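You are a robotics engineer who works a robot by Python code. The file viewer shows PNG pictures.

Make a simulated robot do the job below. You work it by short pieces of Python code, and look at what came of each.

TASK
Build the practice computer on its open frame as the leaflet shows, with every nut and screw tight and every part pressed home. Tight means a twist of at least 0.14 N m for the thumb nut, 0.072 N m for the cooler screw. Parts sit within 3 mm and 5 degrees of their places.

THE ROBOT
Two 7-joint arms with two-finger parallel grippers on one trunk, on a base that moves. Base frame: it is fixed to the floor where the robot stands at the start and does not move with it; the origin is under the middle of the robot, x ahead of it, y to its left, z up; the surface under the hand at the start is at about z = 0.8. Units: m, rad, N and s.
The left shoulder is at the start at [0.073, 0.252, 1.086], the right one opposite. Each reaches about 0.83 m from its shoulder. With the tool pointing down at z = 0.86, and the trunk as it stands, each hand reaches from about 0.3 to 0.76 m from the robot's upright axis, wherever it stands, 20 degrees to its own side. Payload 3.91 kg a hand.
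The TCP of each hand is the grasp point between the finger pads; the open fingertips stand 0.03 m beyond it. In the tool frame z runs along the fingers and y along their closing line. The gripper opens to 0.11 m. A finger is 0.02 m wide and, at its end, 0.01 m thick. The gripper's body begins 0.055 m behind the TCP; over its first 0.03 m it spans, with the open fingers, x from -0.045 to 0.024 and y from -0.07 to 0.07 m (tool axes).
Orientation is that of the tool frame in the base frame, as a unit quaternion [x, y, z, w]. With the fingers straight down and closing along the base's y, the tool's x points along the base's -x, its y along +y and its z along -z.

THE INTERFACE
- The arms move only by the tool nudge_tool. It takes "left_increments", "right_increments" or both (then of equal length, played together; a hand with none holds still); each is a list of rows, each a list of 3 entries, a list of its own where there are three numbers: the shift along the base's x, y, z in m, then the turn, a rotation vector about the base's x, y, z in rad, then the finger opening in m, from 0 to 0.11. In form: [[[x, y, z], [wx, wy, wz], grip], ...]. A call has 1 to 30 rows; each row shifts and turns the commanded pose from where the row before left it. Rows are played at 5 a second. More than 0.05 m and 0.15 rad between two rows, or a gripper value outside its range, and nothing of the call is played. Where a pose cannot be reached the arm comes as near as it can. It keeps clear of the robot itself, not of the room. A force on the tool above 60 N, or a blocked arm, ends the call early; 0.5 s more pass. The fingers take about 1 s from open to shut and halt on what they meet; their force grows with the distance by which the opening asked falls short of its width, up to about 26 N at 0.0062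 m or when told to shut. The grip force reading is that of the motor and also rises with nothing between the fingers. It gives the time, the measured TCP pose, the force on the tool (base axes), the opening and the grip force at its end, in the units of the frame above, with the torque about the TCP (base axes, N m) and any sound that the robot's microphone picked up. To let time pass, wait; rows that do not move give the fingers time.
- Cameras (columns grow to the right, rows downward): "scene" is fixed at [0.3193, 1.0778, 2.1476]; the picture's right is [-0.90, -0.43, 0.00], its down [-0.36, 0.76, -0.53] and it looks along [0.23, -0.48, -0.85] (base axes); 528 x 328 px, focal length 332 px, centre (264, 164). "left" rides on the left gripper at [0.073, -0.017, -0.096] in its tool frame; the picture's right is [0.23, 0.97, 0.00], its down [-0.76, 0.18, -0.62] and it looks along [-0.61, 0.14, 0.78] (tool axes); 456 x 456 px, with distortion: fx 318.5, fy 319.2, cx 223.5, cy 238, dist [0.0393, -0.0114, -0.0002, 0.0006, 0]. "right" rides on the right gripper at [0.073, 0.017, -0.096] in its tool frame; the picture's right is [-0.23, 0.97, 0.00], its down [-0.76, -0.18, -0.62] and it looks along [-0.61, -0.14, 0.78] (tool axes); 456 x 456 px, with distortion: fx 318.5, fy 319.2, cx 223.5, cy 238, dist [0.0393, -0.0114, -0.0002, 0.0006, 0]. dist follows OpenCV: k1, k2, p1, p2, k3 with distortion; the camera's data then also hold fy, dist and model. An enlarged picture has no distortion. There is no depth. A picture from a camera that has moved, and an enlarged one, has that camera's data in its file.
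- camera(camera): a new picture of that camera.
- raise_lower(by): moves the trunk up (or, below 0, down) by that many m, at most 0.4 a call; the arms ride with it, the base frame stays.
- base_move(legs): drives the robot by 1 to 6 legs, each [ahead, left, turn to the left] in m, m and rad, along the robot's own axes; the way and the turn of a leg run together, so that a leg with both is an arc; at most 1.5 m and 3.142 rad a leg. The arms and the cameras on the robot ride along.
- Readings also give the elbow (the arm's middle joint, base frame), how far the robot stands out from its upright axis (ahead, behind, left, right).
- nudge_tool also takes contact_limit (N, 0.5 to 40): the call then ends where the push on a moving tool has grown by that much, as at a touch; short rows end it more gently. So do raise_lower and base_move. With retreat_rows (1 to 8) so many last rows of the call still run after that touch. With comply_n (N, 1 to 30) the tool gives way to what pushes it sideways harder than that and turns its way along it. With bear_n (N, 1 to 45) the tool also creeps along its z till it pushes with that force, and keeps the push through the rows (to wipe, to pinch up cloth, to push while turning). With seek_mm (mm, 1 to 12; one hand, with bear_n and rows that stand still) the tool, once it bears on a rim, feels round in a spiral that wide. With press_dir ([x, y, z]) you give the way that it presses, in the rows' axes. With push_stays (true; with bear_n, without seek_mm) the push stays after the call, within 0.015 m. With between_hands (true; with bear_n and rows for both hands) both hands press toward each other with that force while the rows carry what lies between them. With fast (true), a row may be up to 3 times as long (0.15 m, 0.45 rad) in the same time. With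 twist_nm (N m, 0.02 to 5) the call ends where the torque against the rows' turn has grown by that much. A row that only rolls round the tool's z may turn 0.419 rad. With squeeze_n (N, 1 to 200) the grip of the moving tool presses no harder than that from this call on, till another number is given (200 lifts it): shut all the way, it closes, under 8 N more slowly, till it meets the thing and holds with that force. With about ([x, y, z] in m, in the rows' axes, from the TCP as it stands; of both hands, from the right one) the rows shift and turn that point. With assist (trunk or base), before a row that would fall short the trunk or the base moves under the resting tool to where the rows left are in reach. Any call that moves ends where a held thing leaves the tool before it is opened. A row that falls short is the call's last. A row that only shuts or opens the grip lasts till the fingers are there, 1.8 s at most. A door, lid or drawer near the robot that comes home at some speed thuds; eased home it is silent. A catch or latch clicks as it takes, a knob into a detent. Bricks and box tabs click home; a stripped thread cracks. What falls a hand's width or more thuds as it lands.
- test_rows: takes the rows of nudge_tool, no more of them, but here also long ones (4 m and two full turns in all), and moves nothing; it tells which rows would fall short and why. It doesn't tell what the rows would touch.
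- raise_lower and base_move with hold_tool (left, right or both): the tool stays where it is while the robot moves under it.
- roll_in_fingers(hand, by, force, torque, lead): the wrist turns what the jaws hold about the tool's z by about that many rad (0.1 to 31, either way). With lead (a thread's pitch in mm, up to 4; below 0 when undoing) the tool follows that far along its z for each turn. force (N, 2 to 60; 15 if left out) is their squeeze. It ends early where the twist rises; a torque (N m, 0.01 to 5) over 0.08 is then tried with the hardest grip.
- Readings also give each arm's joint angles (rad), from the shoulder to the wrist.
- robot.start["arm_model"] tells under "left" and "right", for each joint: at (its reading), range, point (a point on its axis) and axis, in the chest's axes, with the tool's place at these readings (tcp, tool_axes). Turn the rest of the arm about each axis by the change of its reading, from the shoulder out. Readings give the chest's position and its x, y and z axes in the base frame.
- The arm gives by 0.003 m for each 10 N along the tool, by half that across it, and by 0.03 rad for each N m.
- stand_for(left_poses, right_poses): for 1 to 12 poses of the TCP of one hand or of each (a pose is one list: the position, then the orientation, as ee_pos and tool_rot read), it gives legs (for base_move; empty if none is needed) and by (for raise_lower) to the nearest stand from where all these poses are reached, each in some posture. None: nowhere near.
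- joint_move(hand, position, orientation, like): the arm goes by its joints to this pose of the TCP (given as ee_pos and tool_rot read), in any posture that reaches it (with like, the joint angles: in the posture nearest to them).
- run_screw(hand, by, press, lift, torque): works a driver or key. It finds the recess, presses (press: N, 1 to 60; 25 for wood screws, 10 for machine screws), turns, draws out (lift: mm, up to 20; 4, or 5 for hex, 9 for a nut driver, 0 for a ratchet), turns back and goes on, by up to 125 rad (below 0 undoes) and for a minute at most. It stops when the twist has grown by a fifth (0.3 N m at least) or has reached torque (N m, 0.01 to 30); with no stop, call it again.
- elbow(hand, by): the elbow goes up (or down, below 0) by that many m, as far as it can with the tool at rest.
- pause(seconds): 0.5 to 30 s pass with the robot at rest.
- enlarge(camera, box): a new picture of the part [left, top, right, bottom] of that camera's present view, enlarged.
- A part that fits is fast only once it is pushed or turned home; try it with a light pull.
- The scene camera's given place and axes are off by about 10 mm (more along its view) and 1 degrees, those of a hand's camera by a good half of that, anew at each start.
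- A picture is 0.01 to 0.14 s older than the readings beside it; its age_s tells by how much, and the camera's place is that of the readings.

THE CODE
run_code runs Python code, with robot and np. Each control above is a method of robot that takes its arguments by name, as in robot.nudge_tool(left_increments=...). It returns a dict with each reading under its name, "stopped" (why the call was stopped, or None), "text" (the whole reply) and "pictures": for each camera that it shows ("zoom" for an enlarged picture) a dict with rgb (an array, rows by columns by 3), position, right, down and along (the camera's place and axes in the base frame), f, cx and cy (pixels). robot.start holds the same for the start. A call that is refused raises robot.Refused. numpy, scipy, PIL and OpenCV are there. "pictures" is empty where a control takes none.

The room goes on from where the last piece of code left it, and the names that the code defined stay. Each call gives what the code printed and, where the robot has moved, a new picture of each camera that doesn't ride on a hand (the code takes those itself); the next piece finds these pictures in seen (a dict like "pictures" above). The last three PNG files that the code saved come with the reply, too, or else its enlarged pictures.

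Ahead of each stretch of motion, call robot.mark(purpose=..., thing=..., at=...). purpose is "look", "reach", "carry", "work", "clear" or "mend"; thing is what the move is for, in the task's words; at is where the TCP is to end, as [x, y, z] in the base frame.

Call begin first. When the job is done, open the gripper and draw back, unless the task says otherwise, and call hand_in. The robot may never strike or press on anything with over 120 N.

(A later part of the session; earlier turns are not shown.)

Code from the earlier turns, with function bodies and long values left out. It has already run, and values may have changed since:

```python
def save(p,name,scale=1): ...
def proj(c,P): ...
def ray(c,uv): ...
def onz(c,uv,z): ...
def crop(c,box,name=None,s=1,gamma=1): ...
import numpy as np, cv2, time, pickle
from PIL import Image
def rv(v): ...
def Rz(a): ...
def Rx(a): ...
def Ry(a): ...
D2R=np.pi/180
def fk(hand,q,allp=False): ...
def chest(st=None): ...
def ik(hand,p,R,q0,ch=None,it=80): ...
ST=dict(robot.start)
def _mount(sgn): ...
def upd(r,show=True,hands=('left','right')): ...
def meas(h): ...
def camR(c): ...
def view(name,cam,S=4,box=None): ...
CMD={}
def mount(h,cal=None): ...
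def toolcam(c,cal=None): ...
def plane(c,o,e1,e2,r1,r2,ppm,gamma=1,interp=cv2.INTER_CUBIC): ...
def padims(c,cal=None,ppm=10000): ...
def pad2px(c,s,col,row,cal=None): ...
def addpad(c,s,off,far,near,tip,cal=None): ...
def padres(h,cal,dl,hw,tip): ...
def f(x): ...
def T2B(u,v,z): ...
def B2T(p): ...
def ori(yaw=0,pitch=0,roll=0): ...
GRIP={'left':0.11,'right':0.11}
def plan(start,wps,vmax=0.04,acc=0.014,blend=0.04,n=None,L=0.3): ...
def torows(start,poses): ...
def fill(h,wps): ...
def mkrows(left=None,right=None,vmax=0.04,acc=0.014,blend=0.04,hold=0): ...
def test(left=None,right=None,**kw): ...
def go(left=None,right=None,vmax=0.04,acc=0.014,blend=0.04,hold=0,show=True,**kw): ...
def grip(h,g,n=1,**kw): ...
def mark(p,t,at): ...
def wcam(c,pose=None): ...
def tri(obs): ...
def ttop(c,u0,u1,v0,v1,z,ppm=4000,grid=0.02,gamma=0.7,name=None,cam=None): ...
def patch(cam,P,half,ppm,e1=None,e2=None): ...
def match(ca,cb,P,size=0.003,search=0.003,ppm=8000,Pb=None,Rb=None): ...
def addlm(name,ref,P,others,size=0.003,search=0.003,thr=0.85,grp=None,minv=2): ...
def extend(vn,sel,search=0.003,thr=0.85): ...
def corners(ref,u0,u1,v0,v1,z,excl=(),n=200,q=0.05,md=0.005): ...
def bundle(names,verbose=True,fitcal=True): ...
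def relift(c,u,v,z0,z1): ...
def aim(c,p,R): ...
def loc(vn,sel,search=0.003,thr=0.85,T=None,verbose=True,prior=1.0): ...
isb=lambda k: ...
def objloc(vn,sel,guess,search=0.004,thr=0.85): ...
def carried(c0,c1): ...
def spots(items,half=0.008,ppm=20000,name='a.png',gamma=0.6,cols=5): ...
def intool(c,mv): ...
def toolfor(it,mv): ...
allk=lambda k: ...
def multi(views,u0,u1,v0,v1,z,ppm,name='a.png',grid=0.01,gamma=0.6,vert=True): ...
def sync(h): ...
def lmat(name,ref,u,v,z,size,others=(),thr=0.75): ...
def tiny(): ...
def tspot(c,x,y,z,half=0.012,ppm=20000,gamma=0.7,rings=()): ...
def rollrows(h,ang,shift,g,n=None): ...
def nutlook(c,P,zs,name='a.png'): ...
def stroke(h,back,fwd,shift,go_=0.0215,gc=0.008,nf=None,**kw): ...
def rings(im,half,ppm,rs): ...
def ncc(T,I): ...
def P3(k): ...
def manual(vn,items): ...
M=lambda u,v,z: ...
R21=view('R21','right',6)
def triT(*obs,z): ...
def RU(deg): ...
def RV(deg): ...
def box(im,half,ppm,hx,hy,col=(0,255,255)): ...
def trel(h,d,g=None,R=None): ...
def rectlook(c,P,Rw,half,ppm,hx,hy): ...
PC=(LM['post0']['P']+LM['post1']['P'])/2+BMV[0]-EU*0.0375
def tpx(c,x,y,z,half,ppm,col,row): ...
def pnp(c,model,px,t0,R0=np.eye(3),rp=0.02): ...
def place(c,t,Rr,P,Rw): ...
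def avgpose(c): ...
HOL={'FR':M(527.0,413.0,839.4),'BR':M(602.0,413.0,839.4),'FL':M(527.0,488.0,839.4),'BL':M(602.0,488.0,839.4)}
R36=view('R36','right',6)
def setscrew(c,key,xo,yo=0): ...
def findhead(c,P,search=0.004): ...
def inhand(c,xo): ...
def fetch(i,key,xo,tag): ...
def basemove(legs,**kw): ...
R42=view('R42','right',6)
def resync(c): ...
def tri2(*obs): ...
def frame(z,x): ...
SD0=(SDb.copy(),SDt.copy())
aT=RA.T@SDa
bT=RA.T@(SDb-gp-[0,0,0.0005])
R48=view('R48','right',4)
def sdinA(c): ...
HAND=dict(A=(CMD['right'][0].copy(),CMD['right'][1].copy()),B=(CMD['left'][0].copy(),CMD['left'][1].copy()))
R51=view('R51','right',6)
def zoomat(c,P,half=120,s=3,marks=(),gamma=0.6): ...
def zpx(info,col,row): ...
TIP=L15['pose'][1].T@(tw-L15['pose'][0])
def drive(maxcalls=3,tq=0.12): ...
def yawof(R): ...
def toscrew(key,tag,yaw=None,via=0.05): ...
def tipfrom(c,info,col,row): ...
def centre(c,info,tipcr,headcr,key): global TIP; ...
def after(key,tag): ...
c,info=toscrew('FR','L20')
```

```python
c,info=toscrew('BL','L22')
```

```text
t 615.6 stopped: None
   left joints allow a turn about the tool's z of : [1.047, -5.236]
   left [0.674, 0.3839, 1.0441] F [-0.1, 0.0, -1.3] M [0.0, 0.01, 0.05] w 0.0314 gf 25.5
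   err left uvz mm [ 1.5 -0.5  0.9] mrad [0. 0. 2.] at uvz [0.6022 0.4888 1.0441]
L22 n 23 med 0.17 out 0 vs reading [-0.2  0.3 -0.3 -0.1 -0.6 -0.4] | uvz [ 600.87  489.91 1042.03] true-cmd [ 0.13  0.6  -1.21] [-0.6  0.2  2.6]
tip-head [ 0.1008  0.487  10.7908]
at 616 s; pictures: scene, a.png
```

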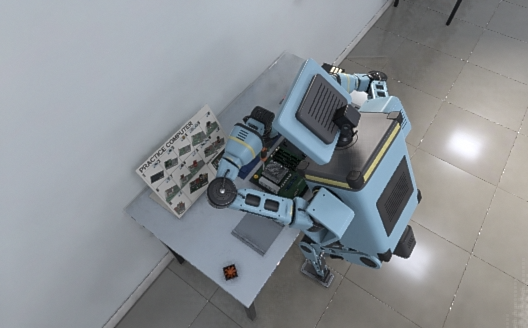

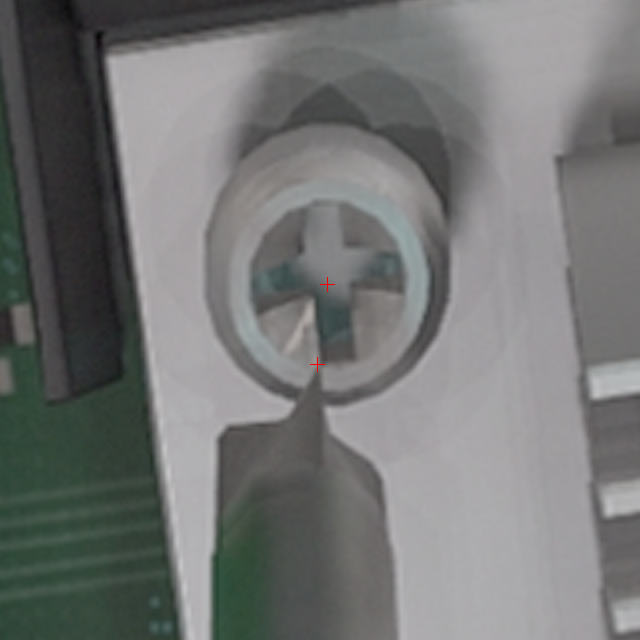

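```python
centre(c,info,(319,364),(329,285),'BL')
r=drive(3);after('BL','L23')
```

```text
TIP [  1.6666   0.83   184.3385]
head [601.9614 487.9253 846.9   ]
t 677.1 stopped: None
   turned : 8.43
   left [0.6744, 0.3838, 1.0339] F [-0.3, 0.4, -0.9] M [0.0, -0.03, -0.02] w 0.0314 gf 26.2
   uvz [0.6027 0.4888 1.0339] z axis [ 0.0038 -0.0013 -1.    ] j7 -2.37
   ['turned: 8.43']
t 718.7 stopped: the twist has grown
   turned : 14.382
   left [0.6732, 0.384, 1.0257] F [-0.7, -1.6, 0.7] M [-0.03, 0.02, -0.01] w 0.0314 gf 26.0
   uvz [0.6014 0.4888 1.0257] z axis [-0.0036 -0.0052 -1.    ] j7 0.721
   ['turned: 14.382', 'stopped: the twist has grown']
L23 n 10 med 0.13 out 0 vs reading [ 0.4 -0.1  0.8 -0.2  0.2  1.2] | uvz [ 601.87  488.99 1024.39] true-cmd [ 0.42  0.2  -1.31] [-1.   0.6  1.9]
tip [600.4219 489.584  840.0461]
at 719 s; pictures: scene, a.png
```

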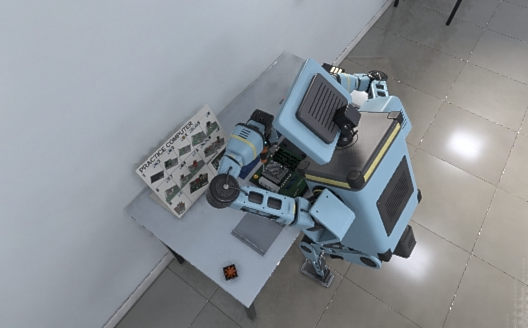

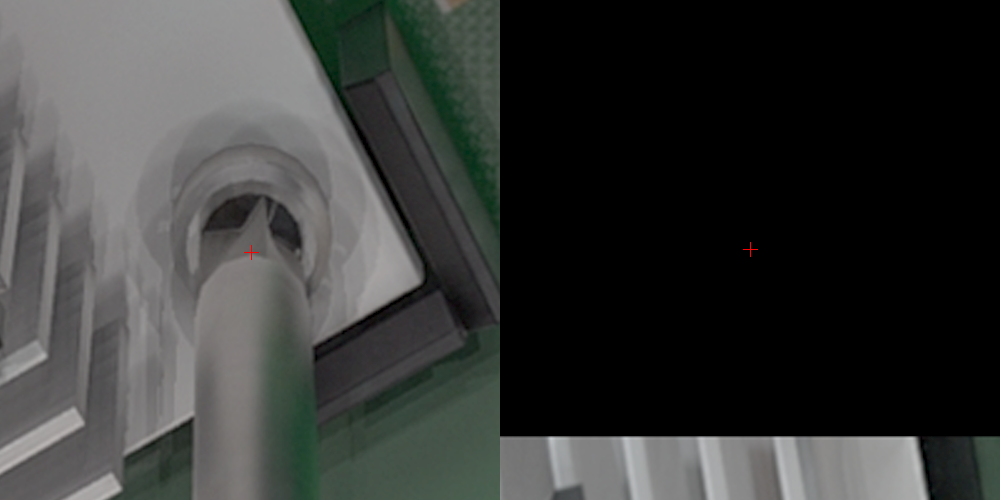

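```python
p0,R0=CMD['left']
pB,RBn=HAND['B'];pA,RAn=HAND['A']
mark('carry','screwdriver',pB)
lw=[(p0+[0,0,0.06],None),(M(635,440,1060),RU(22)@ori(-10)),(pB,RBn)]
rw=[(CMD['right'][0]+T2B(0.01,0,0.02),None,0.06),(pA-RAn[:,2]*0.075,RAn,0.05)]
o=mkrows(lw,rw,0.025,0.008,0.02)
for (p,R,g),(p2,R2,g2) in zip(o['left'][1],o['right'][1]): print((B2T(p+R@TIP)*1e3).round(0),(B2T(p2+R2[:,2]*0.03)*1e3).round(0))
test(left=lw,right=rw,vmax=0.025,acc=0.008,blend=0.02)
```

```text
[600. 490. 847.] [590. 260. 924.]
[600. 490. 860.] [592. 260. 926.]
[600. 490. 881.] [593. 260. 930.]
[602. 490. 897.] [596. 260. 934.]
[607. 492. 898.] [598. 260. 938.]
[612. 495. 896.] [600. 262. 941.]
[617. 498. 894.] [602. 264. 945.]
[622. 500. 892.] [604. 267. 947.]
[625. 503. 891.] [605. 271. 950.]
[628. 505. 890.] [607. 275. 952.]
[631. 507. 890.] [609. 279. 955.]
[633. 508. 889.] [611. 283. 957.]
[633. 501. 883.] [613. 286. 960.]
[632. 486. 874.] [615. 290. 962.]
[632. 470. 866.] [617. 294. 965.]
[632. 455. 859.] [618. 298. 967.]
[632. 439. 853.] [620. 302. 969.]
[632. 423. 849.] [622. 306. 972.]
[632. 407. 845.] [624. 310. 974.]
[633. 392. 843.] [626. 314. 977.]
[633. 376. 842.] [628. 317. 979.]
[634. 361. 842.] [630. 321. 982.]
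[635. 347. 843.] [631. 325. 984.]
[636. 333. 845.] [633. 329. 987.]
[637. 319. 849.] [635. 333. 989.]
[639. 307. 853.] [637. 337. 992.]
[640. 296. 857.] [639. 340. 994.]
[641. 290. 860.] [640. 342. 995.]
[642. 288. 861.] [640. 343. 996.]
29 rows: every row is in reach
at 719 s; pictures: scene
```

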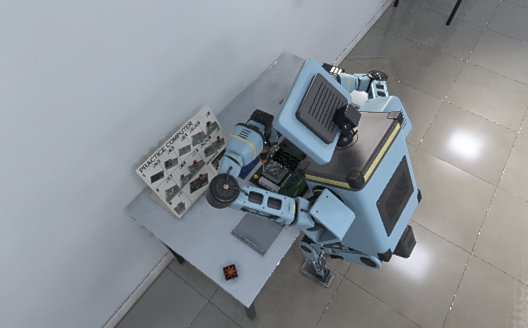

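```python
up=np.array([0,0,0.04]);pB=HAND['B'][0]+up;pA=HAND['A'][0]+up
lw=[(p0+[0,0,0.06],None),(M(635,450,1075),RU(-20)@ori(-10)),(pB,RBn)]
rw=[(CMD['right'][0]+T2B(0.01,0,0.03),None,0.06),(pA-RAn[:,2]*0.075,RAn,0.05)]
o=mkrows(lw,rw,0.025,0.008,0.02)
print([int((p+R@TIP)[2]*1e3) for p,R,g in o['left'][1]])
r=test(left=lw,right=rw,vmax=0.025,acc=0.008,blend=0.02);assert 'every row' in r['text']
go(left=lw,right=rw,vmax=0.025,acc=0.008,blend=0.02)
L24=view('L24','left',6);R54=view('R54','right',6);loc('R54',isb,thr=0.75);L24['pose']=avgpose(L24)
pl,Rl=L24['pose'];axw=Rl@(TIP-np.array([0,0,-0.022]));axw/=np.linalg.norm(axw);bw=pl+Rl@np.array([0,0,-0.022])
pr,Rr=R54['pose'];print('butt in A',Rr.T@(bw-pr)*1e3,'wanted',bT*1e3,'axis',Rr.T@axw,'wanted',aT)
im=R54['rgb'].copy()
for s in np.arange(0,0.21,0.01):
    uv=proj(wcam(R54),bw+axw*s);cv2.drawMarker(im,(int(uv[0]),int(uv[1])),(0,255,255),cv2.MARKER_CROSS,20,2)
crop(dict(rgb=im),(800,0,2000,1900),'a.png',0.5,0.7);
```

```text
[846, 859, 880, 897, 900, 899, 898, 898, 898, 899, 900, 900, 899, 897, 896, 897, 898, 899, 900, 901]
20 rows: every row is in reach
t 723.2 stopped: None
   left joints allow a turn about the tool's z of : [4.189, -2.443]
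   right joints allow a turn about the tool's z of : [4.887, -2.618]
   left [0.7038, 0.3126, 1.0261] F [-0.1, -0.5, -0.8] M [0.09, -0.01, -0.02] w 0.0314 gf 26.0
   right [0.6857, 0.2063, 1.0495] F [0.1, -0.4, 0.0] M [-0.02, -0.01, -0.03] w 0.0508 gf 0.1
   err left uvz mm [ 0.8 -0.6  0.6] mrad [-0.  4. -0.] at uvz [0.6433 0.4234 1.0261]
   err right uvz mm [ 2.8 -0.2  1.3] mrad [-0. -4. -1.] at uvz [0.6428 0.3155 1.0495]
R54 n 25 med 0.19 out 0 vs reading [ 0.4  0.8 -0.4  0.4 -0.5  0.5] | uvz [ 642.79  316.9  1047.55] true-cmd [ 2.79  1.15 -0.65] [ 0.7 -3.4 -0.2]
butt in A [ 44.2578   0.4935 115.2726] wanted [45.0798 -0.     41.0719] axis [-0.9216 -0.0077 -0.388 ] wanted [-0.9063  0.     -0.4226]
at 723 s; pictures: scene, a.png
```

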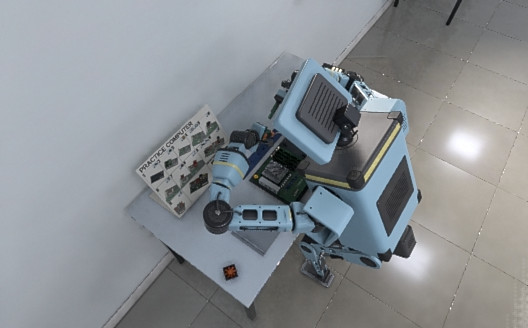

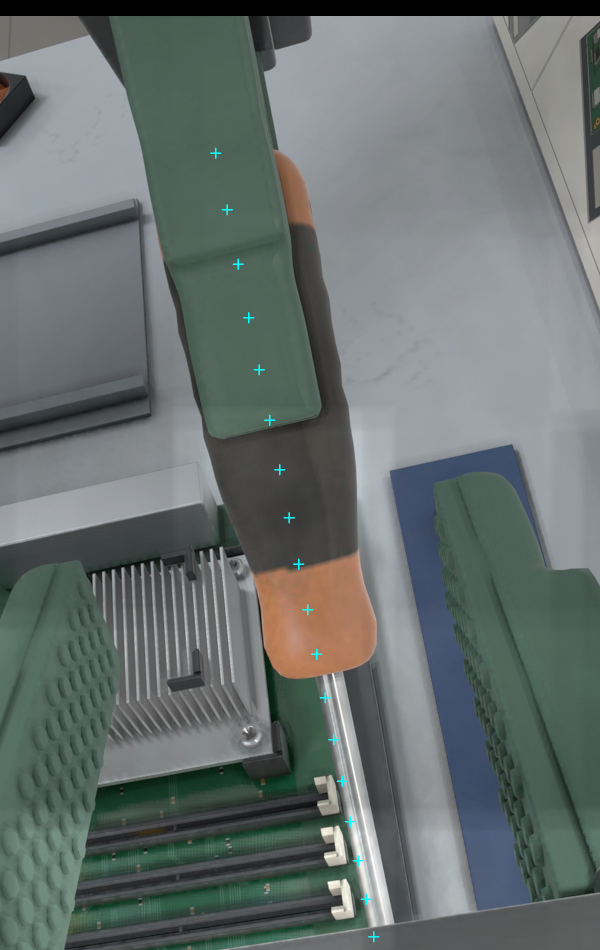

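```python
mark('reach','screwdriver',trel('right',(-0.8,2.2,74.2))[0])
go(right=[trel('right',(-0.8,2.2,40),0.048),trel('right',(-0.8,2.2,74.2),0.046)],vmax=0.02,acc=0.006,blend=0.01,show=False)
R55=view('R55','right',4)
grip('right',0.0,n=2,squeeze_n=200);print(ST['left_wrist_force'])
assert abs(ST['right_width']-0.029)<0.0025
mark('clear','screwdriver',trel('left',(0,0,-80))[0])
go(left=[(None,None,0.046)],hold=1,show=False)
go(left=[trel('left',(0,0,-70),0.05)],vmax=0.025,acc=0.008)
R56=view('R56','right',4)
Image.fromarray(np.hstack([cv2.resize(c['rgb'],(684,517),interpolation=cv2.INTER_AREA) for c in(R48,R56)])).save('a.png');print(ST['right_width'],ST['right_finger_force'])
```

```text
t 726.2 stopped: None
   left_mean force : [0.2, -0.07, -0.99]
   right_mean force : [-0.17, 0.03, 0.14]
   right joints allow a turn about the tool's z of : [5.236, -2.618]
   right [0.6981, 0.2724, 1.0162] F [0.0, -0.4, -0.4] M [0.0, -0.02, -0.02] w 0.0291 gf 26.4
[0.1, -0.2, -1.1]
t 728.8 stopped: None
   left joints allow a turn about the tool's z of : [4.189, -2.443]
   left [0.7105, 0.364, 1.0729] F [-0.5, 0.9, 0.1] M [-0.01, 0.03, -0.01] w 0.0495 gf 0.0
   err left uvz mm [-0.7 -0.8  0.5] mrad [0. 3. 1.] at uvz [0.6415 0.4752 1.0729]
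0.0291 26.4
at 729 s; pictures: scene, a.png
```

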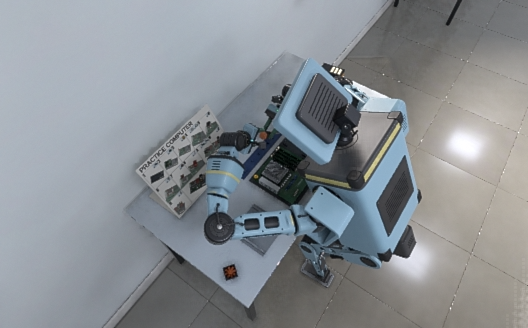

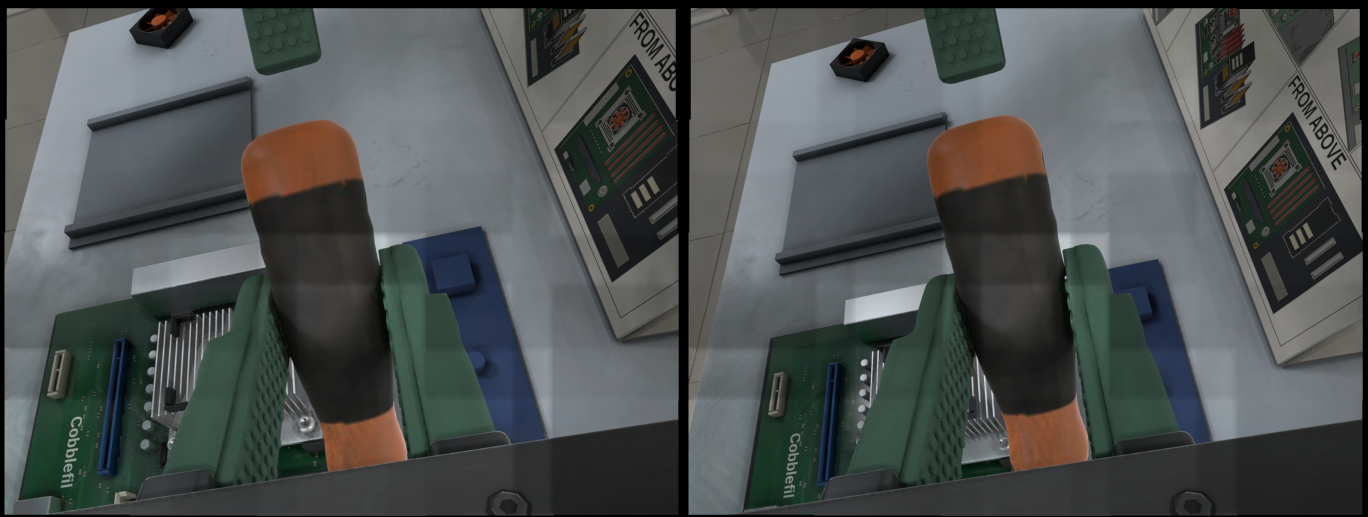

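```python
a0=(SD0[1]-SD0[0]);a0[2]=0;a0/=np.linalg.norm(a0);perp=np.cross([0,0,1],a0);print(B2T(perp))
a1=a0*np.cos(0.0544)-np.array([0,0,np.sin(0.0544)])
y_=np.cross([0,0,-1],-a1);RP=frame(np.cross(-a1,y_),-a1)@Ry(22.8*D2R)
bT2=bT+np.array([0.0015,0,0.0005])
pP=np.r_[SD0[0][:2],0.8173]+perp*0.016-RP@bT2;print(B2T(pP))
FAN=onz(wcam(R54),(0,0),0.81)
R56['pose']=None;loc('R56',isb,thr=0.75)
FAN=onz(wcam(R56),np.array([864-684,56])*R56['rgb'].shape[1]/684,0.815);print('fan',B2T(FAN))
rw=[(pP+T2B(-0.04,0,0.10),RP),(pP+[0,0,0.012],RP)]
lw=[(M(540,740,1000),ori(0),0.08),(FAN+T2B(-0.0,0,0.10),ori(0),0.08)]
mark('carry','screwdriver',pP)
r=test(left=lw,right=rw,vmax=0.03,acc=0.006);assert 'every row' in r['text']
go(left=lw,right=rw,vmax=0.03,acc=0.006)
go(right=[(CMD['right'][0]-[0,0,0.016],)],vmax=0.002,acc=0.002,contact_limit=2.5)
R57=view('R57','right',4);L25=view('L25','left',6)
Image.fromarray(cv2.resize(R57['rgb'],(684,517),interpolation=cv2.INTER_AREA)).save('a.png')
q=B2T(FAN);ttop(L25,q[0]-0.06,q[0]+0.06,q[1]-0.06,q[1]+0.06,0.815,7000,0.01,name='b.png');print(B2T(wcam(L25)['position']))
```

```text
[0.9485 0.3166 0.    ]
[0.866  0.3229 0.8343]
R56 n 30 med 0.18 out 0 vs reading [ 0.5  0.6 -0.4  0.2 -0.4  0.2] | uvz [ 644.44  383.28 1014.88] true-cmd [ 2.24  0.62 -1.24] [ 1.  -2.5  2.9]
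fan [0.468  0.9078 0.815 ]
22 rows: every row is in reach
t 733.6 stopped: None
   left joints allow a turn about the tool's z of : [3.142, -2.618]
   right joints allow a turn about the tool's z of : [4.712, -1.396]
   left [0.61, 0.82, 0.9165] F [-0.6, -0.2, 0.1] M [0.0, 0.0, 0.0] w 0.0795 gf 0.1
   right [0.9093, 0.1763, 0.8463] F [0.5, 0.2, -1.0] M [0.0, -0.01, 0.01] w 0.0291 gf 26.4
   err left uvz mm [-0.2  0.8  1.5] mrad [-6.  2.  6.] at uvz [0.4679 0.9086 0.9165]
   err right uvz mm [ 2.3 -0.4 -0. ] mrad [ 4. -3. -1.] at uvz [0.8683 0.3224 0.8463]
t 735.9 stopped: stopped in row 9 (right hand): the force on the tool changed by as much as was asked; the commanded pose now lies on the row's line, as far along as the tool got
   right joints allow a turn about the tool's z of : [4.712, -1.396]
   stopped in row 9 (right hand) : the force on the tool changed by as much as was asked; the commanded pose now lies on the row's line, as far along as the tool got
   right [0.9082, 0.1768, 0.8353] F [-0.2, -0.5, 0.6] M [0.04, 0.0, -0.04] w 0.0291 gf 26.1
   err right uvz mm [ 1.1 -0.1  5. ] mrad [4. 0. 3.] at uvz [0.8671 0.3228 0.8353]
[0.3968 0.8883 1.0141]
at 736 s; pictures: scene, a.png, b.png
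```

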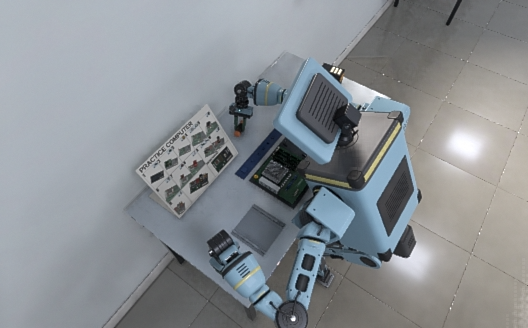

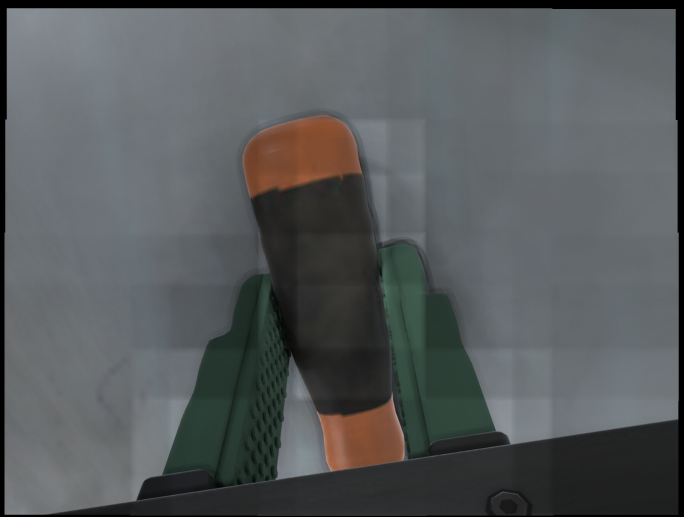

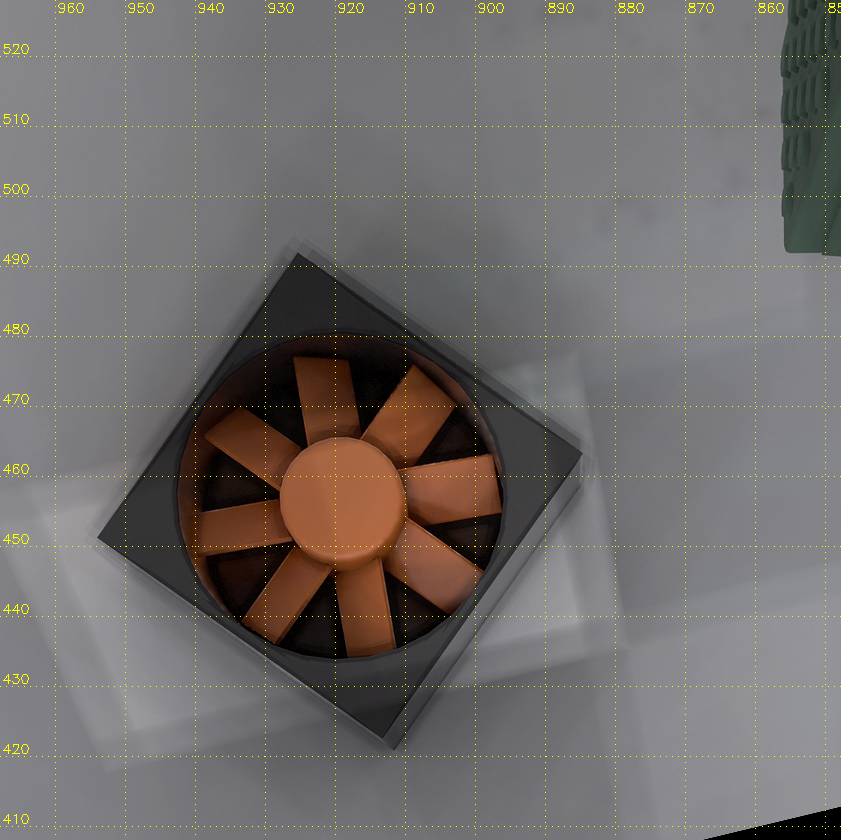

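```python
mark('mend','screwdriver',CMD['right'][0]+[0,0,0.03])
go(right=[(None,None,0.044)],hold=1,show=False)
p=CMD['right'][0];low=(p+CMD['right'][1]@np.array([-0.01,0,0.03]))[2];print(low)
pt=p+[0,0,0.8365-low]+perp*0.007+a0*(-0.004)
go(right=[(pt+[0,0,0.003]-perp*0.007,None,0.044),(pt+[0,0,0.001],None,0.0)],show=False,blend=0.003,vmax=0.03)
go(right=[(pt-[0,0,0.008],)],vmax=0.0015,acc=0.002,contact_limit=1.5)
rows=[[[float(x) for x in -perp*0.004],[0,0,0],0.0]]*9
r=upd(robot.nudge_tool(right_increments=rows,bear_n=2,press_dir=[0,0,-1]),hands=['right']);sync('right')
go(right=[(CMD['right'][0]+[0,0,0.05],None,0.03)],show=False)
R58=view('R58','right',4)
multi([R58,R42],0.80,0.92,0.15,0.42,0.8165,4000,'a.png')
```

```text
0.8039464612607592
t 739.9 stopped: stopped in row 7 (right hand): the force on the tool changed by as much as was asked; the commanded pose now lies on the row's line, as far along as the tool got
   right joints allow a turn about the tool's z of : [4.712, -1.396]
   stopped in row 7 (right hand) : the force on the tool changed by as much as was asked; the commanded pose now lies on the row's line, as far along as the tool got
   right [0.9121, 0.1814, 0.8634] F [-0.4, -0.2, 0.0] M [-0.01, 0.02, 0.0] w 0.0 gf 19.8
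   err right uvz mm [-2.3 -0.8  3.5] mrad [1. 2. 4.] at uvz [0.8702 0.3279 0.8634]
t 740.5 stopped: None
   right hand out of reach, approached as far as the arm can : row 1 (row 1: joint 4 at its end (1 is at the shoulder); short by 0.0 m and 0.0 rad)
   right joints allow a turn about the tool's z of : [4.712, -1.222]
   right [0.91, 0.1818, 0.8644] F [0.8, 0.4, 3.0] M [0.03, -0.05, -0.03] w 0.0 gf 19.4
at 741 s; pictures: scene, a.png
```

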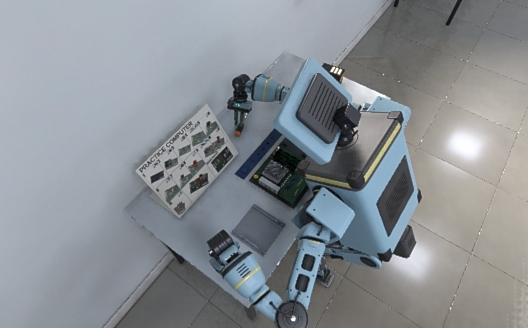

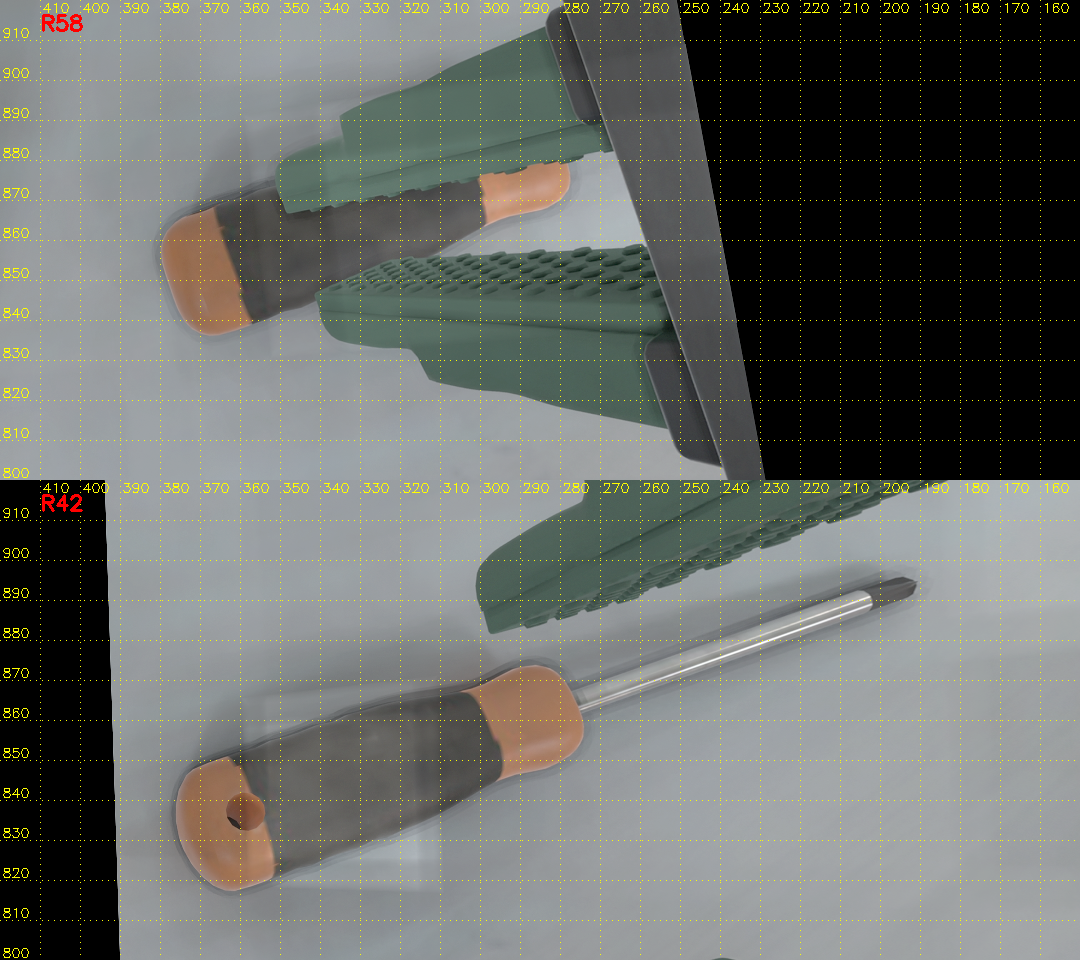

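```python
ps=CMD['right'][0]-[0,0,0.05]   # pressed pose, about 3 N
ps=ps-perp*0.001
go(right=[(ps+[0,0,0.004],None,0.0)],show=False,vmax=0.025,acc=0.01)
wp=[(ps+[0,0,-0.0012],),(ps-perp*0.012+[0,0,0.0],),(ps-perp*0.024+[0,0,0.0012],),(ps-perp*0.038+[0,0,0.0003],),(ps-perp*0.044+[0,0,0.012],)]
go(right=wp,vmax=0.005,acc=0.003,blend=0.003)
go(right=[(CMD['right'][0]+[0,0,0.04],None,0.05)],show=False)
R58=view('R58','right',4)
multi([R58],0.80,0.92,0.15,0.42,0.8165,4000,'a.png')
```

```text
t 744.8 stopped: stopped in row 9 (right hand): the force on the tool passed its limit at 61 N (the readings are from after the stop); the commanded pose is now the measured one
   right joints allow a turn about the tool's z of : [4.363, -1.571]
   stops so far : 1, the hardest at 61 N
   stopped in row 9 (right hand) : the force on the tool passed its limit at 61 N (the readings are from after the stop); the commanded pose is now the measured one
   right [0.8885, 0.1746, 0.8619] F [1.2, -0.9, 1.7] M [-0.01, 0.03, 0.01] w 0.0 gf 0.2
   err right uvz mm [ 22.6   3.6 -14.5] mrad [ 29. -15.  16.] at uvz [0.8481 0.3174 0.8619]
at 747 s; hardest force stop 61 N; pictures: scene, a.png
```

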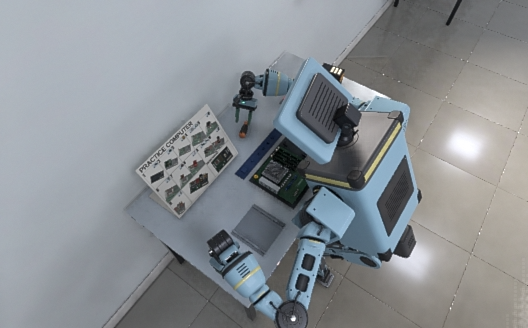

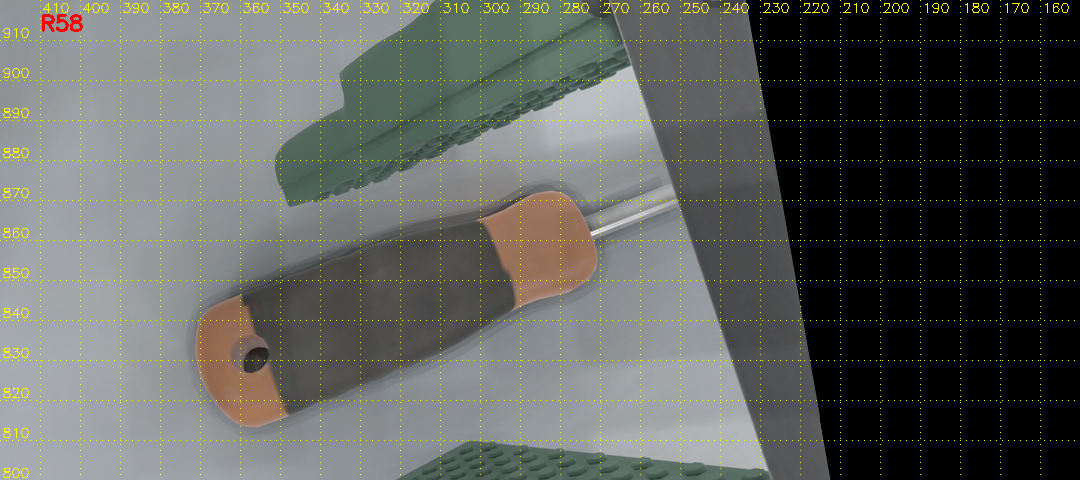

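```python
CMD['right']=meas('right');GRIP['right']=0.05
FANC=M(457.4,919.4,814.5);Rf=ori(-35.1)
L25['pose']=avgpose(L25)
p,R=aim(L25,FANC+[0,0,0.020],Rf)
mark('reach','fan',p)
go(left=[(p+[0,0,0.035],R,0.066),(p,R,0.062)],right=[(M(760,120,960),ori(-40),0.04),(M(690,-10,960),ori(0),0.04)],vmax=0.035,acc=0.008,blend=0.02)
L26=view('L26','left',4);R59=view('R59','right',6)
Image.fromarray(box(tspot(L26,0,0,0.020,0.034,10000,0.5),0.034,10000,0.025,0.025)).save('a.png')
save(R59,'b.png',0.45)
```

```text
t 750.6 stopped: None
   left joints allow a turn about the tool's z of : [2.618, -3.491]
   right joints allow a turn about the tool's z of : [5.411, -0.349]
   stops so far : 1, the hardest at 61 N
   left [0.602, 0.8334, 0.836] F [0.1, -0.5, 0.4] M [-0.02, 0.01, 0.01] w 0.0629 gf 0.0
   right [0.6764, -0.1225, 0.9598] F [-0.4, -0.3, 0.6] M [-0.01, -0.01, 0.03] w 0.0399 gf 0.0
   err left uvz mm [0.4 1.4 0.8] mrad [-1.  0.  6.] at uvz [0.4578 0.9205 0.836 ]
   err right uvz mm [-2.7 -0.4 -0.2] mrad [ 4.  0. -0.] at uvz [ 0.6873 -0.0104  0.9598]
at 751 s; pictures: scene, a.png, b.png
```

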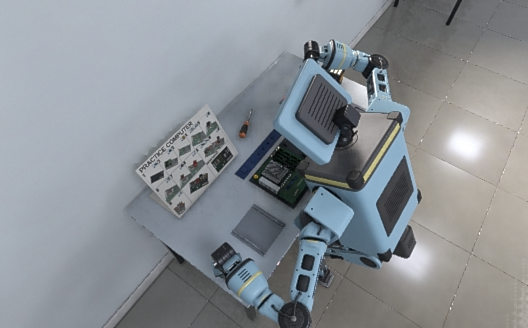

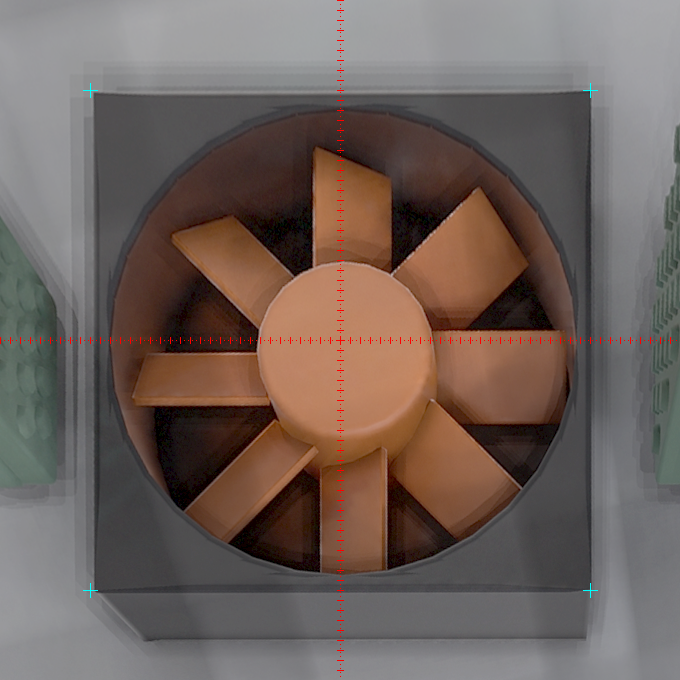

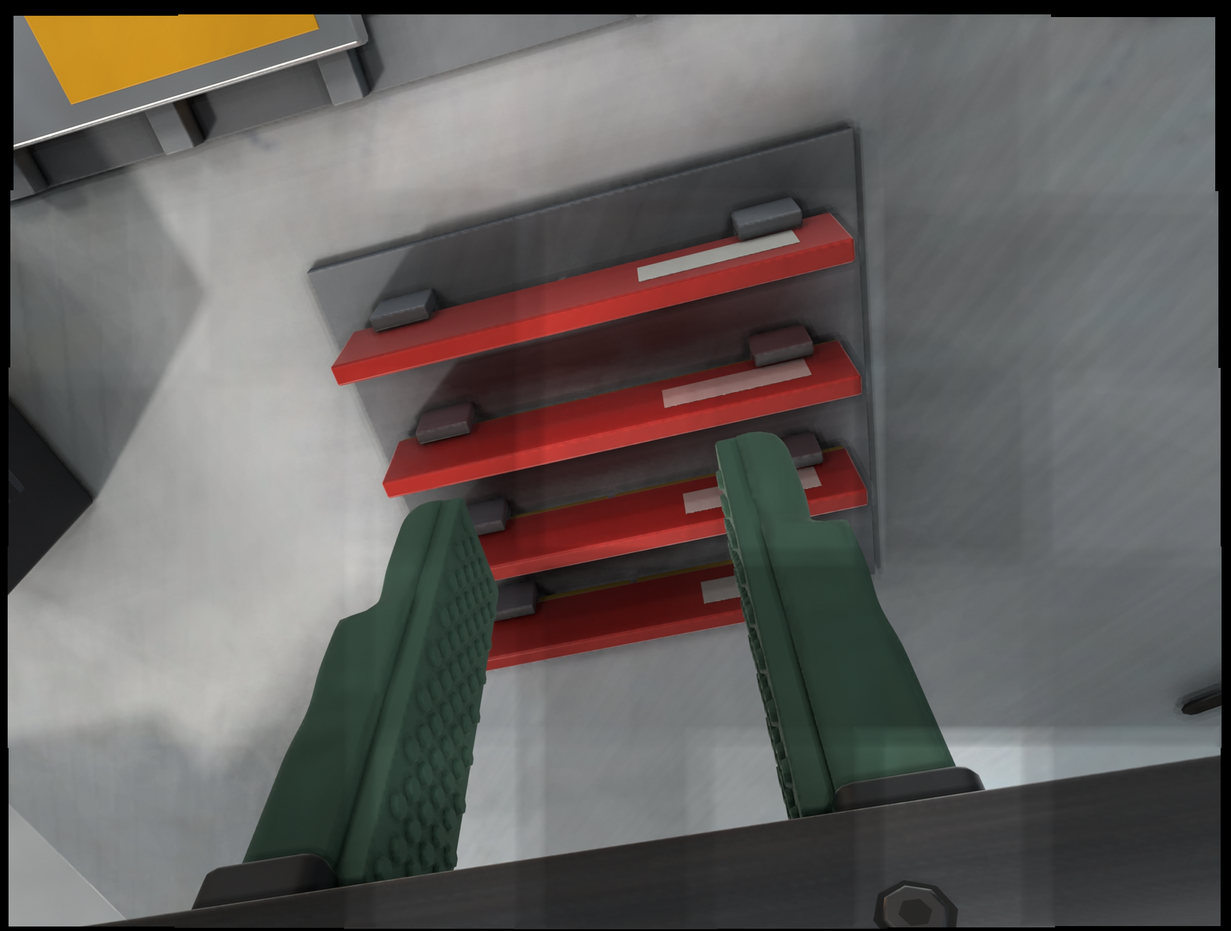

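```python
grip('left',0.035,squeeze_n=200)
FT=np.r_[PC[:2],0.8682]
mark('carry','fan',FT+[0,0,0.0346])
p=CMD['left'][0]
go(left=[(p+[0,0,0.09],None),(FT+T2B(-0.01,0.07,0.095),ori(0)),(FT+[0,0,0.052],ori(0))],vmax=0.04,acc=0.01,blend=0.04)
L27=view('L27','left',6);loc('L27',isb,thr=0.8)
Image.fromarray(np.hstack([box(tspot(L27,0,0,0.0206,0.034,10000,0.5),0.034,10000,0.025,0.025),ttop(L27,0.53,0.598,0.4165,0.4845,0.876,10000,0.01,0.5)[:680,:680]])).save('a.png')
```

```text
t 751.4 stopped: None
   left_mean force : [0.18, -0.1, 0.03]
   right_mean force : [0.16, -0.11, 0.19]
   left joints allow a turn about the tool's z of : [2.618, -3.491]
   stops so far : 1, the hardest at 61 N
   left [0.602, 0.8334, 0.836] F [-0.2, 0.0, -1.5] M [-0.01, -0.03, 0.0] w 0.0489 gf 26.0
t 755.7 stopped: None
   left joints allow a turn about the tool's z of : [4.712, -1.571]
   stops so far : 1, the hardest at 61 N
   left [0.6307, 0.3514, 0.9195] F [-0.3, 0.6, -0.3] M [0.01, 0.02, 0.02] w 0.0489 gf 26.1
   err left uvz mm [ 0.3 -0.8 -0.7] mrad [-2.  2.  8.] at uvz [0.5648 0.4497 0.9195]
L27 n 10 med 0.18 out 0 vs reading [ 0.6  0.6  0.6  0.  -0.2 -0.1] | uvz [565.99 450.73 918.35] true-cmd [ 1.47  0.22 -1.85] [-3.   0.2  8.4]
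at 756 s; pictures: scene, a.png
```

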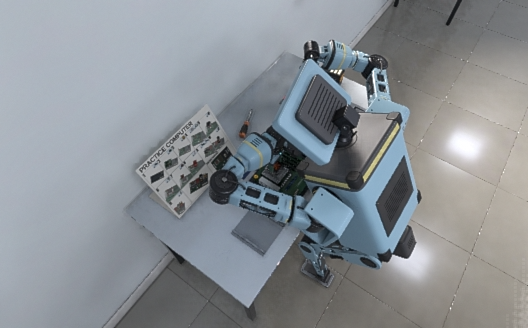

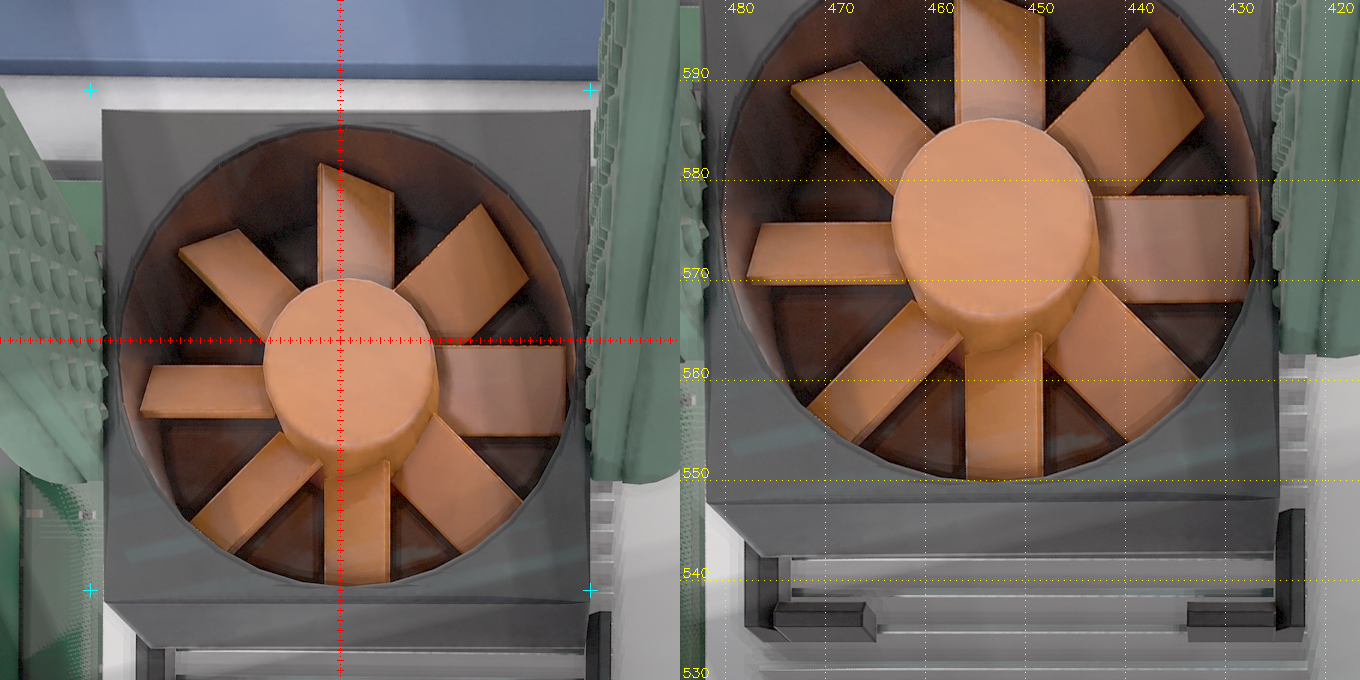

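```python
p,R=place(L27,np.array([-0.0002,0,0.0375]),np.eye(3),M(564.5,450.3,868.2),ori(0))
go(left=[(p+[0,0,0.009],R)],vmax=0.008,acc=0.005,show=False)
mark('work','fan',p)
go(left=[(p+[0,0,-0.006],R)],vmax=0.0015,acc=0.002,contact_limit=16)
L28=view('L28','left',6);loc('L28',isb,thr=0.8)
Image.fromarray(np.hstack([box(tspot(L28,0,0,0.0235,0.034,10000,0.5),0.034,10000,0.025,0.025),ttop(L28,0.53,0.598,0.4165,0.4845,0.8822,10000,0.01,0.5)[:680,:680]])).save('a.png')
```

```text
t 759.3 stopped: stopped in row 11 (left hand): the force on the tool changed by as much as was asked; the commanded pose now lies on the row's line, as far along as the tool got
   left joints allow a turn about the tool's z of : [4.712, -1.222]
   heard : snap
   stops so far : 1, the hardest at 61 N
   stopped in row 11 (left hand) : the force on the tool changed by as much as was asked; the commanded pose now lies on the row's line, as far along as the tool got
   left [0.6298, 0.3522, 0.9089] F [3.2, 1.4, 1.1] M [0.08, 0.1, -0.01] w 0.0489 gf 26.3
   err left uvz mm [1.  0.3 7.3] mrad [-5.  2.  6.] at uvz [0.5638 0.4503 0.9089]
L28 n 9 med 0.27 out 0 vs reading [-0.3  0.   0.1  0.   0.   1.3] | uvz [564.11 450.57 907.08] true-cmd [ 0.29  0.24 -1.82] [-4.9  2.8  8.4]
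at 759 s; pictures: scene, a.png
```

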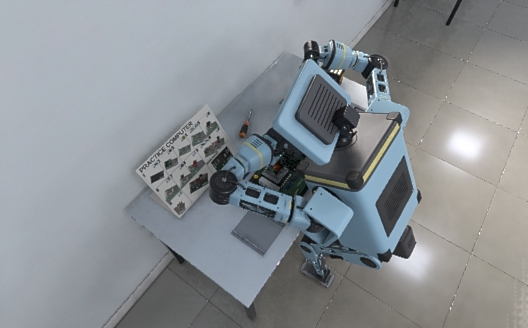

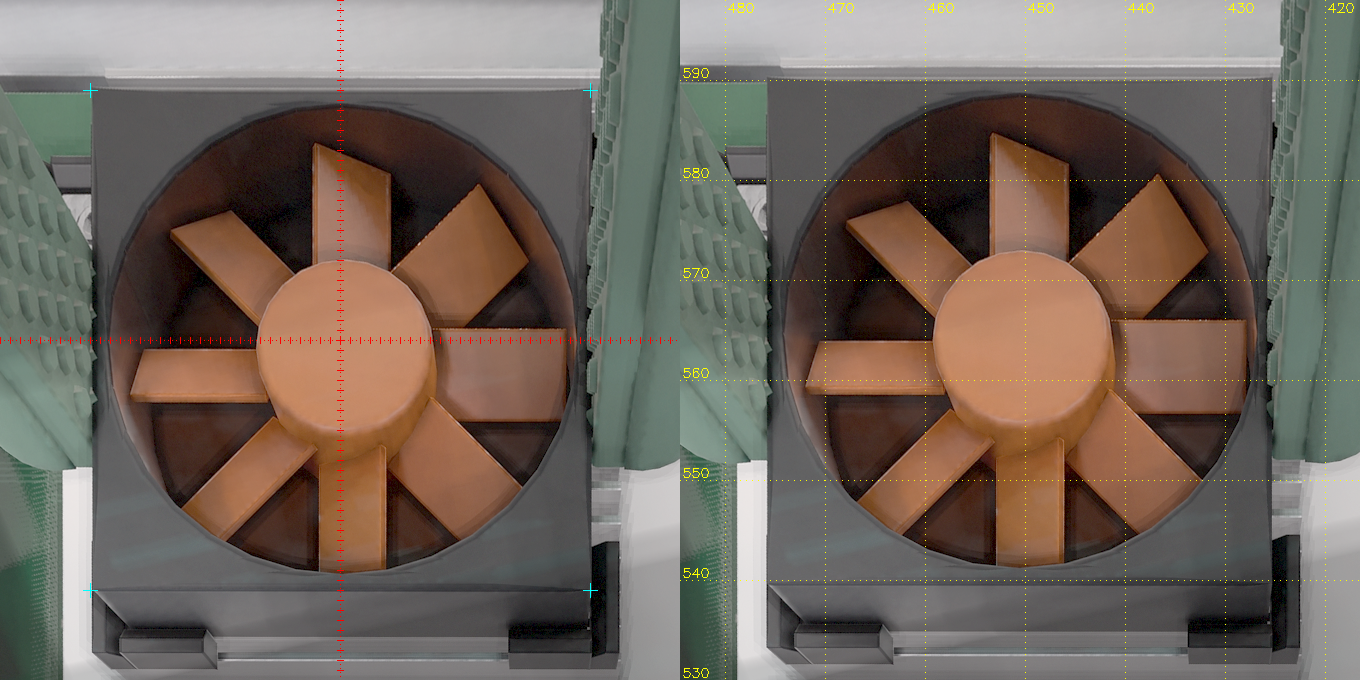

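```python
p=CMD['left'][0]
go(left=[(p+[0,0,-0.0065],)],vmax=0.002,acc=0.002,contact_limit=24)
L29=view('L29','left',4,(0,0,456,300));loc('L29',isb,thr=0.8)
go(left=[(p+[0,0,0.0022],)],vmax=0.003,acc=0.002,hold=2)
L30=view('L30','left',4,(0,0,456,300));loc('L30',isb,thr=0.8)
Image.fromarray(np.hstack([ttop(c,0.53,0.598,0.4165,0.4845,0.8832,8000,0.01,0.5) for c in(L29,L30)])).save('a.png')
```

```text
t 760.2 stopped: None
   left joints allow a turn about the tool's z of : [4.712, -1.222]
   stops so far : 1, the hardest at 61 N
   left [0.6297, 0.3522, 0.9089] F [3.6, 1.7, 15.3] M [0.2, 0.09, -0.01] w 0.0489 gf 25.5
   err left uvz mm [-0.1 -0.   6.5] mrad [-5. -0.  6.] at uvz [0.5637 0.4503 0.9089]
L29 n 9 med 0.16 out 0 vs reading [ 0.3 -0.1 -0.4 -0.2 -0.3  1.2] | uvz [564.05 450.6  907.04] true-cmd [0.23 0.26 4.64] [-4.9 -0.8  8.2]
t 761.5 stopped: None
   left_mean force : [5.72, -0.7, -4.74]
   right_mean force : [-0.05, 0.04, 0.05]
   left joints allow a turn about the tool's z of : [4.712, -1.222]
   stops so far : 1, the hardest at 61 N
   left [0.6297, 0.3522, 0.9089] F [4.7, -0.7, -4.3] M [0.07, -0.06, 0.03] w 0.0489 gf 25.8
   err left uvz mm [-0.1 -0.  -2.2] mrad [-5. -2.  6.] at uvz [0.5637 0.4503 0.9089]
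L30 n 9 med 0.18 out 0 vs reading [ 0.2 -0.1 -0.3 -0.2 -0.3  1.3] | uvz [563.99 450.59 907.05] true-cmd [ 0.17  0.26 -4.05] [-4.8 -2.   8.2]
at 762 s; pictures: scene, a.png
```

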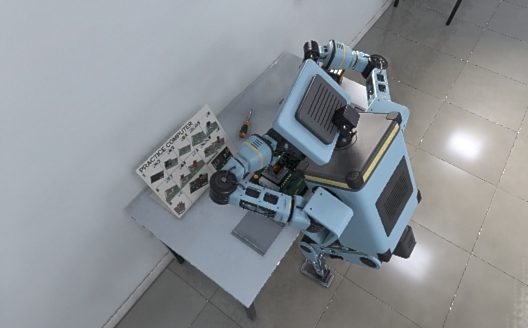

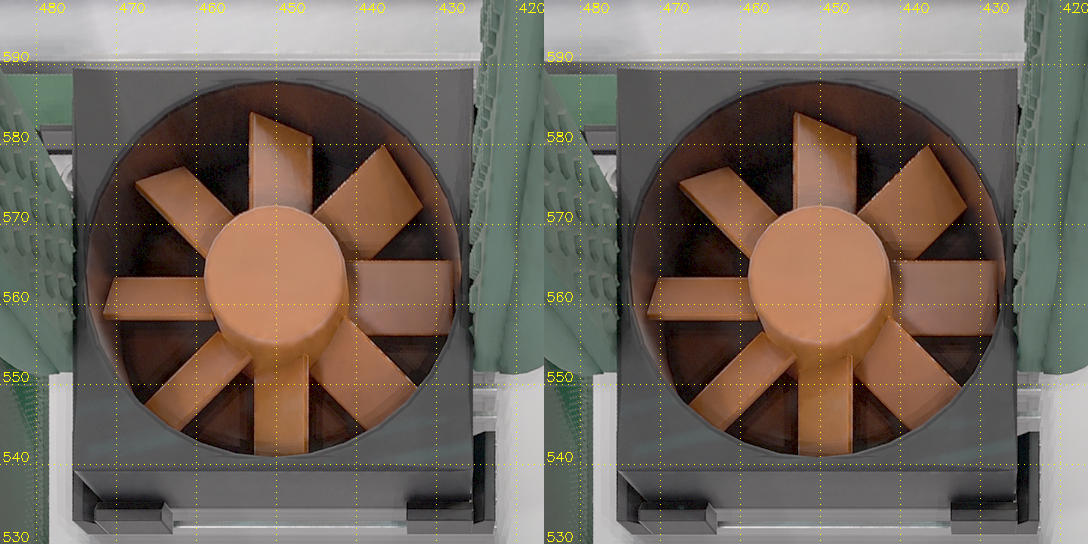

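```python
mark('clear','fan',M(560,690,990))
p=CMD['left'][0]-[0,0,0.002]
go(left=[(p,None,0.06)],hold=1,show=False)
go(left=[(p+[0,0,0.05],None,None),(M(560,690,990),ori(0),0.06)],blend=0.03,show=False)
R59['pose']=avgpose(R59)
multi([R59,R0],0.655,0.80,-0.075,0.085,0.835,5500,'a.png',vert=False,gamma=0.8)
print(B2T(wcam(R59)['position']),B2T(wcam(R0)['position']))
multi([R51,R36,R21],0.485,0.635,0.315,0.40,0.8315,6500,'b.png',vert=False,gamma=0.5)
for c in(R51,R36,R21):print(B2T(wcam(c)['position']))
```

```text
Traceback (most recent call last):
  File "code102", line 7, in <module>
    multi([R59,R0],0.655,0.80,-0.075,0.085,0.835,5500,'a.png',vert=False,gamma=0.8)
    ~~~~~^^^^^^^^^^^^^^^^^^^^^^^^^^^^^^^^^^^^^^^^^^^^^^^^^^^^^^^^^^^^^^^^^^^^^^^^^^
  File "code24", line 9, in multi
    ims=[ttop(c,u0,u1,v0,v1,z,ppm,grid,gamma) for c in views]
         ~~~~^^^^^^^^^^^^^^^^^^^^^^^^^^^^^^^^
  File "code13", line 8, in ttop
    im=plane(cam or wcam(c),T2B(u1,v1,z),T2B(0,-1,0),T2B(-1,0,0),(0,v1-v0),(0,u1-u0),ppm,gamma).copy()
                    ~~~~^^^
  File "code12", line 85, in wcam
    if c.get('cam')=='scene': return c.get('ba',c)
       ^^^^^
AttributeError: 'numpy.ndarray' object has no attribute 'get'
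at 765 s; pictures: scene
```

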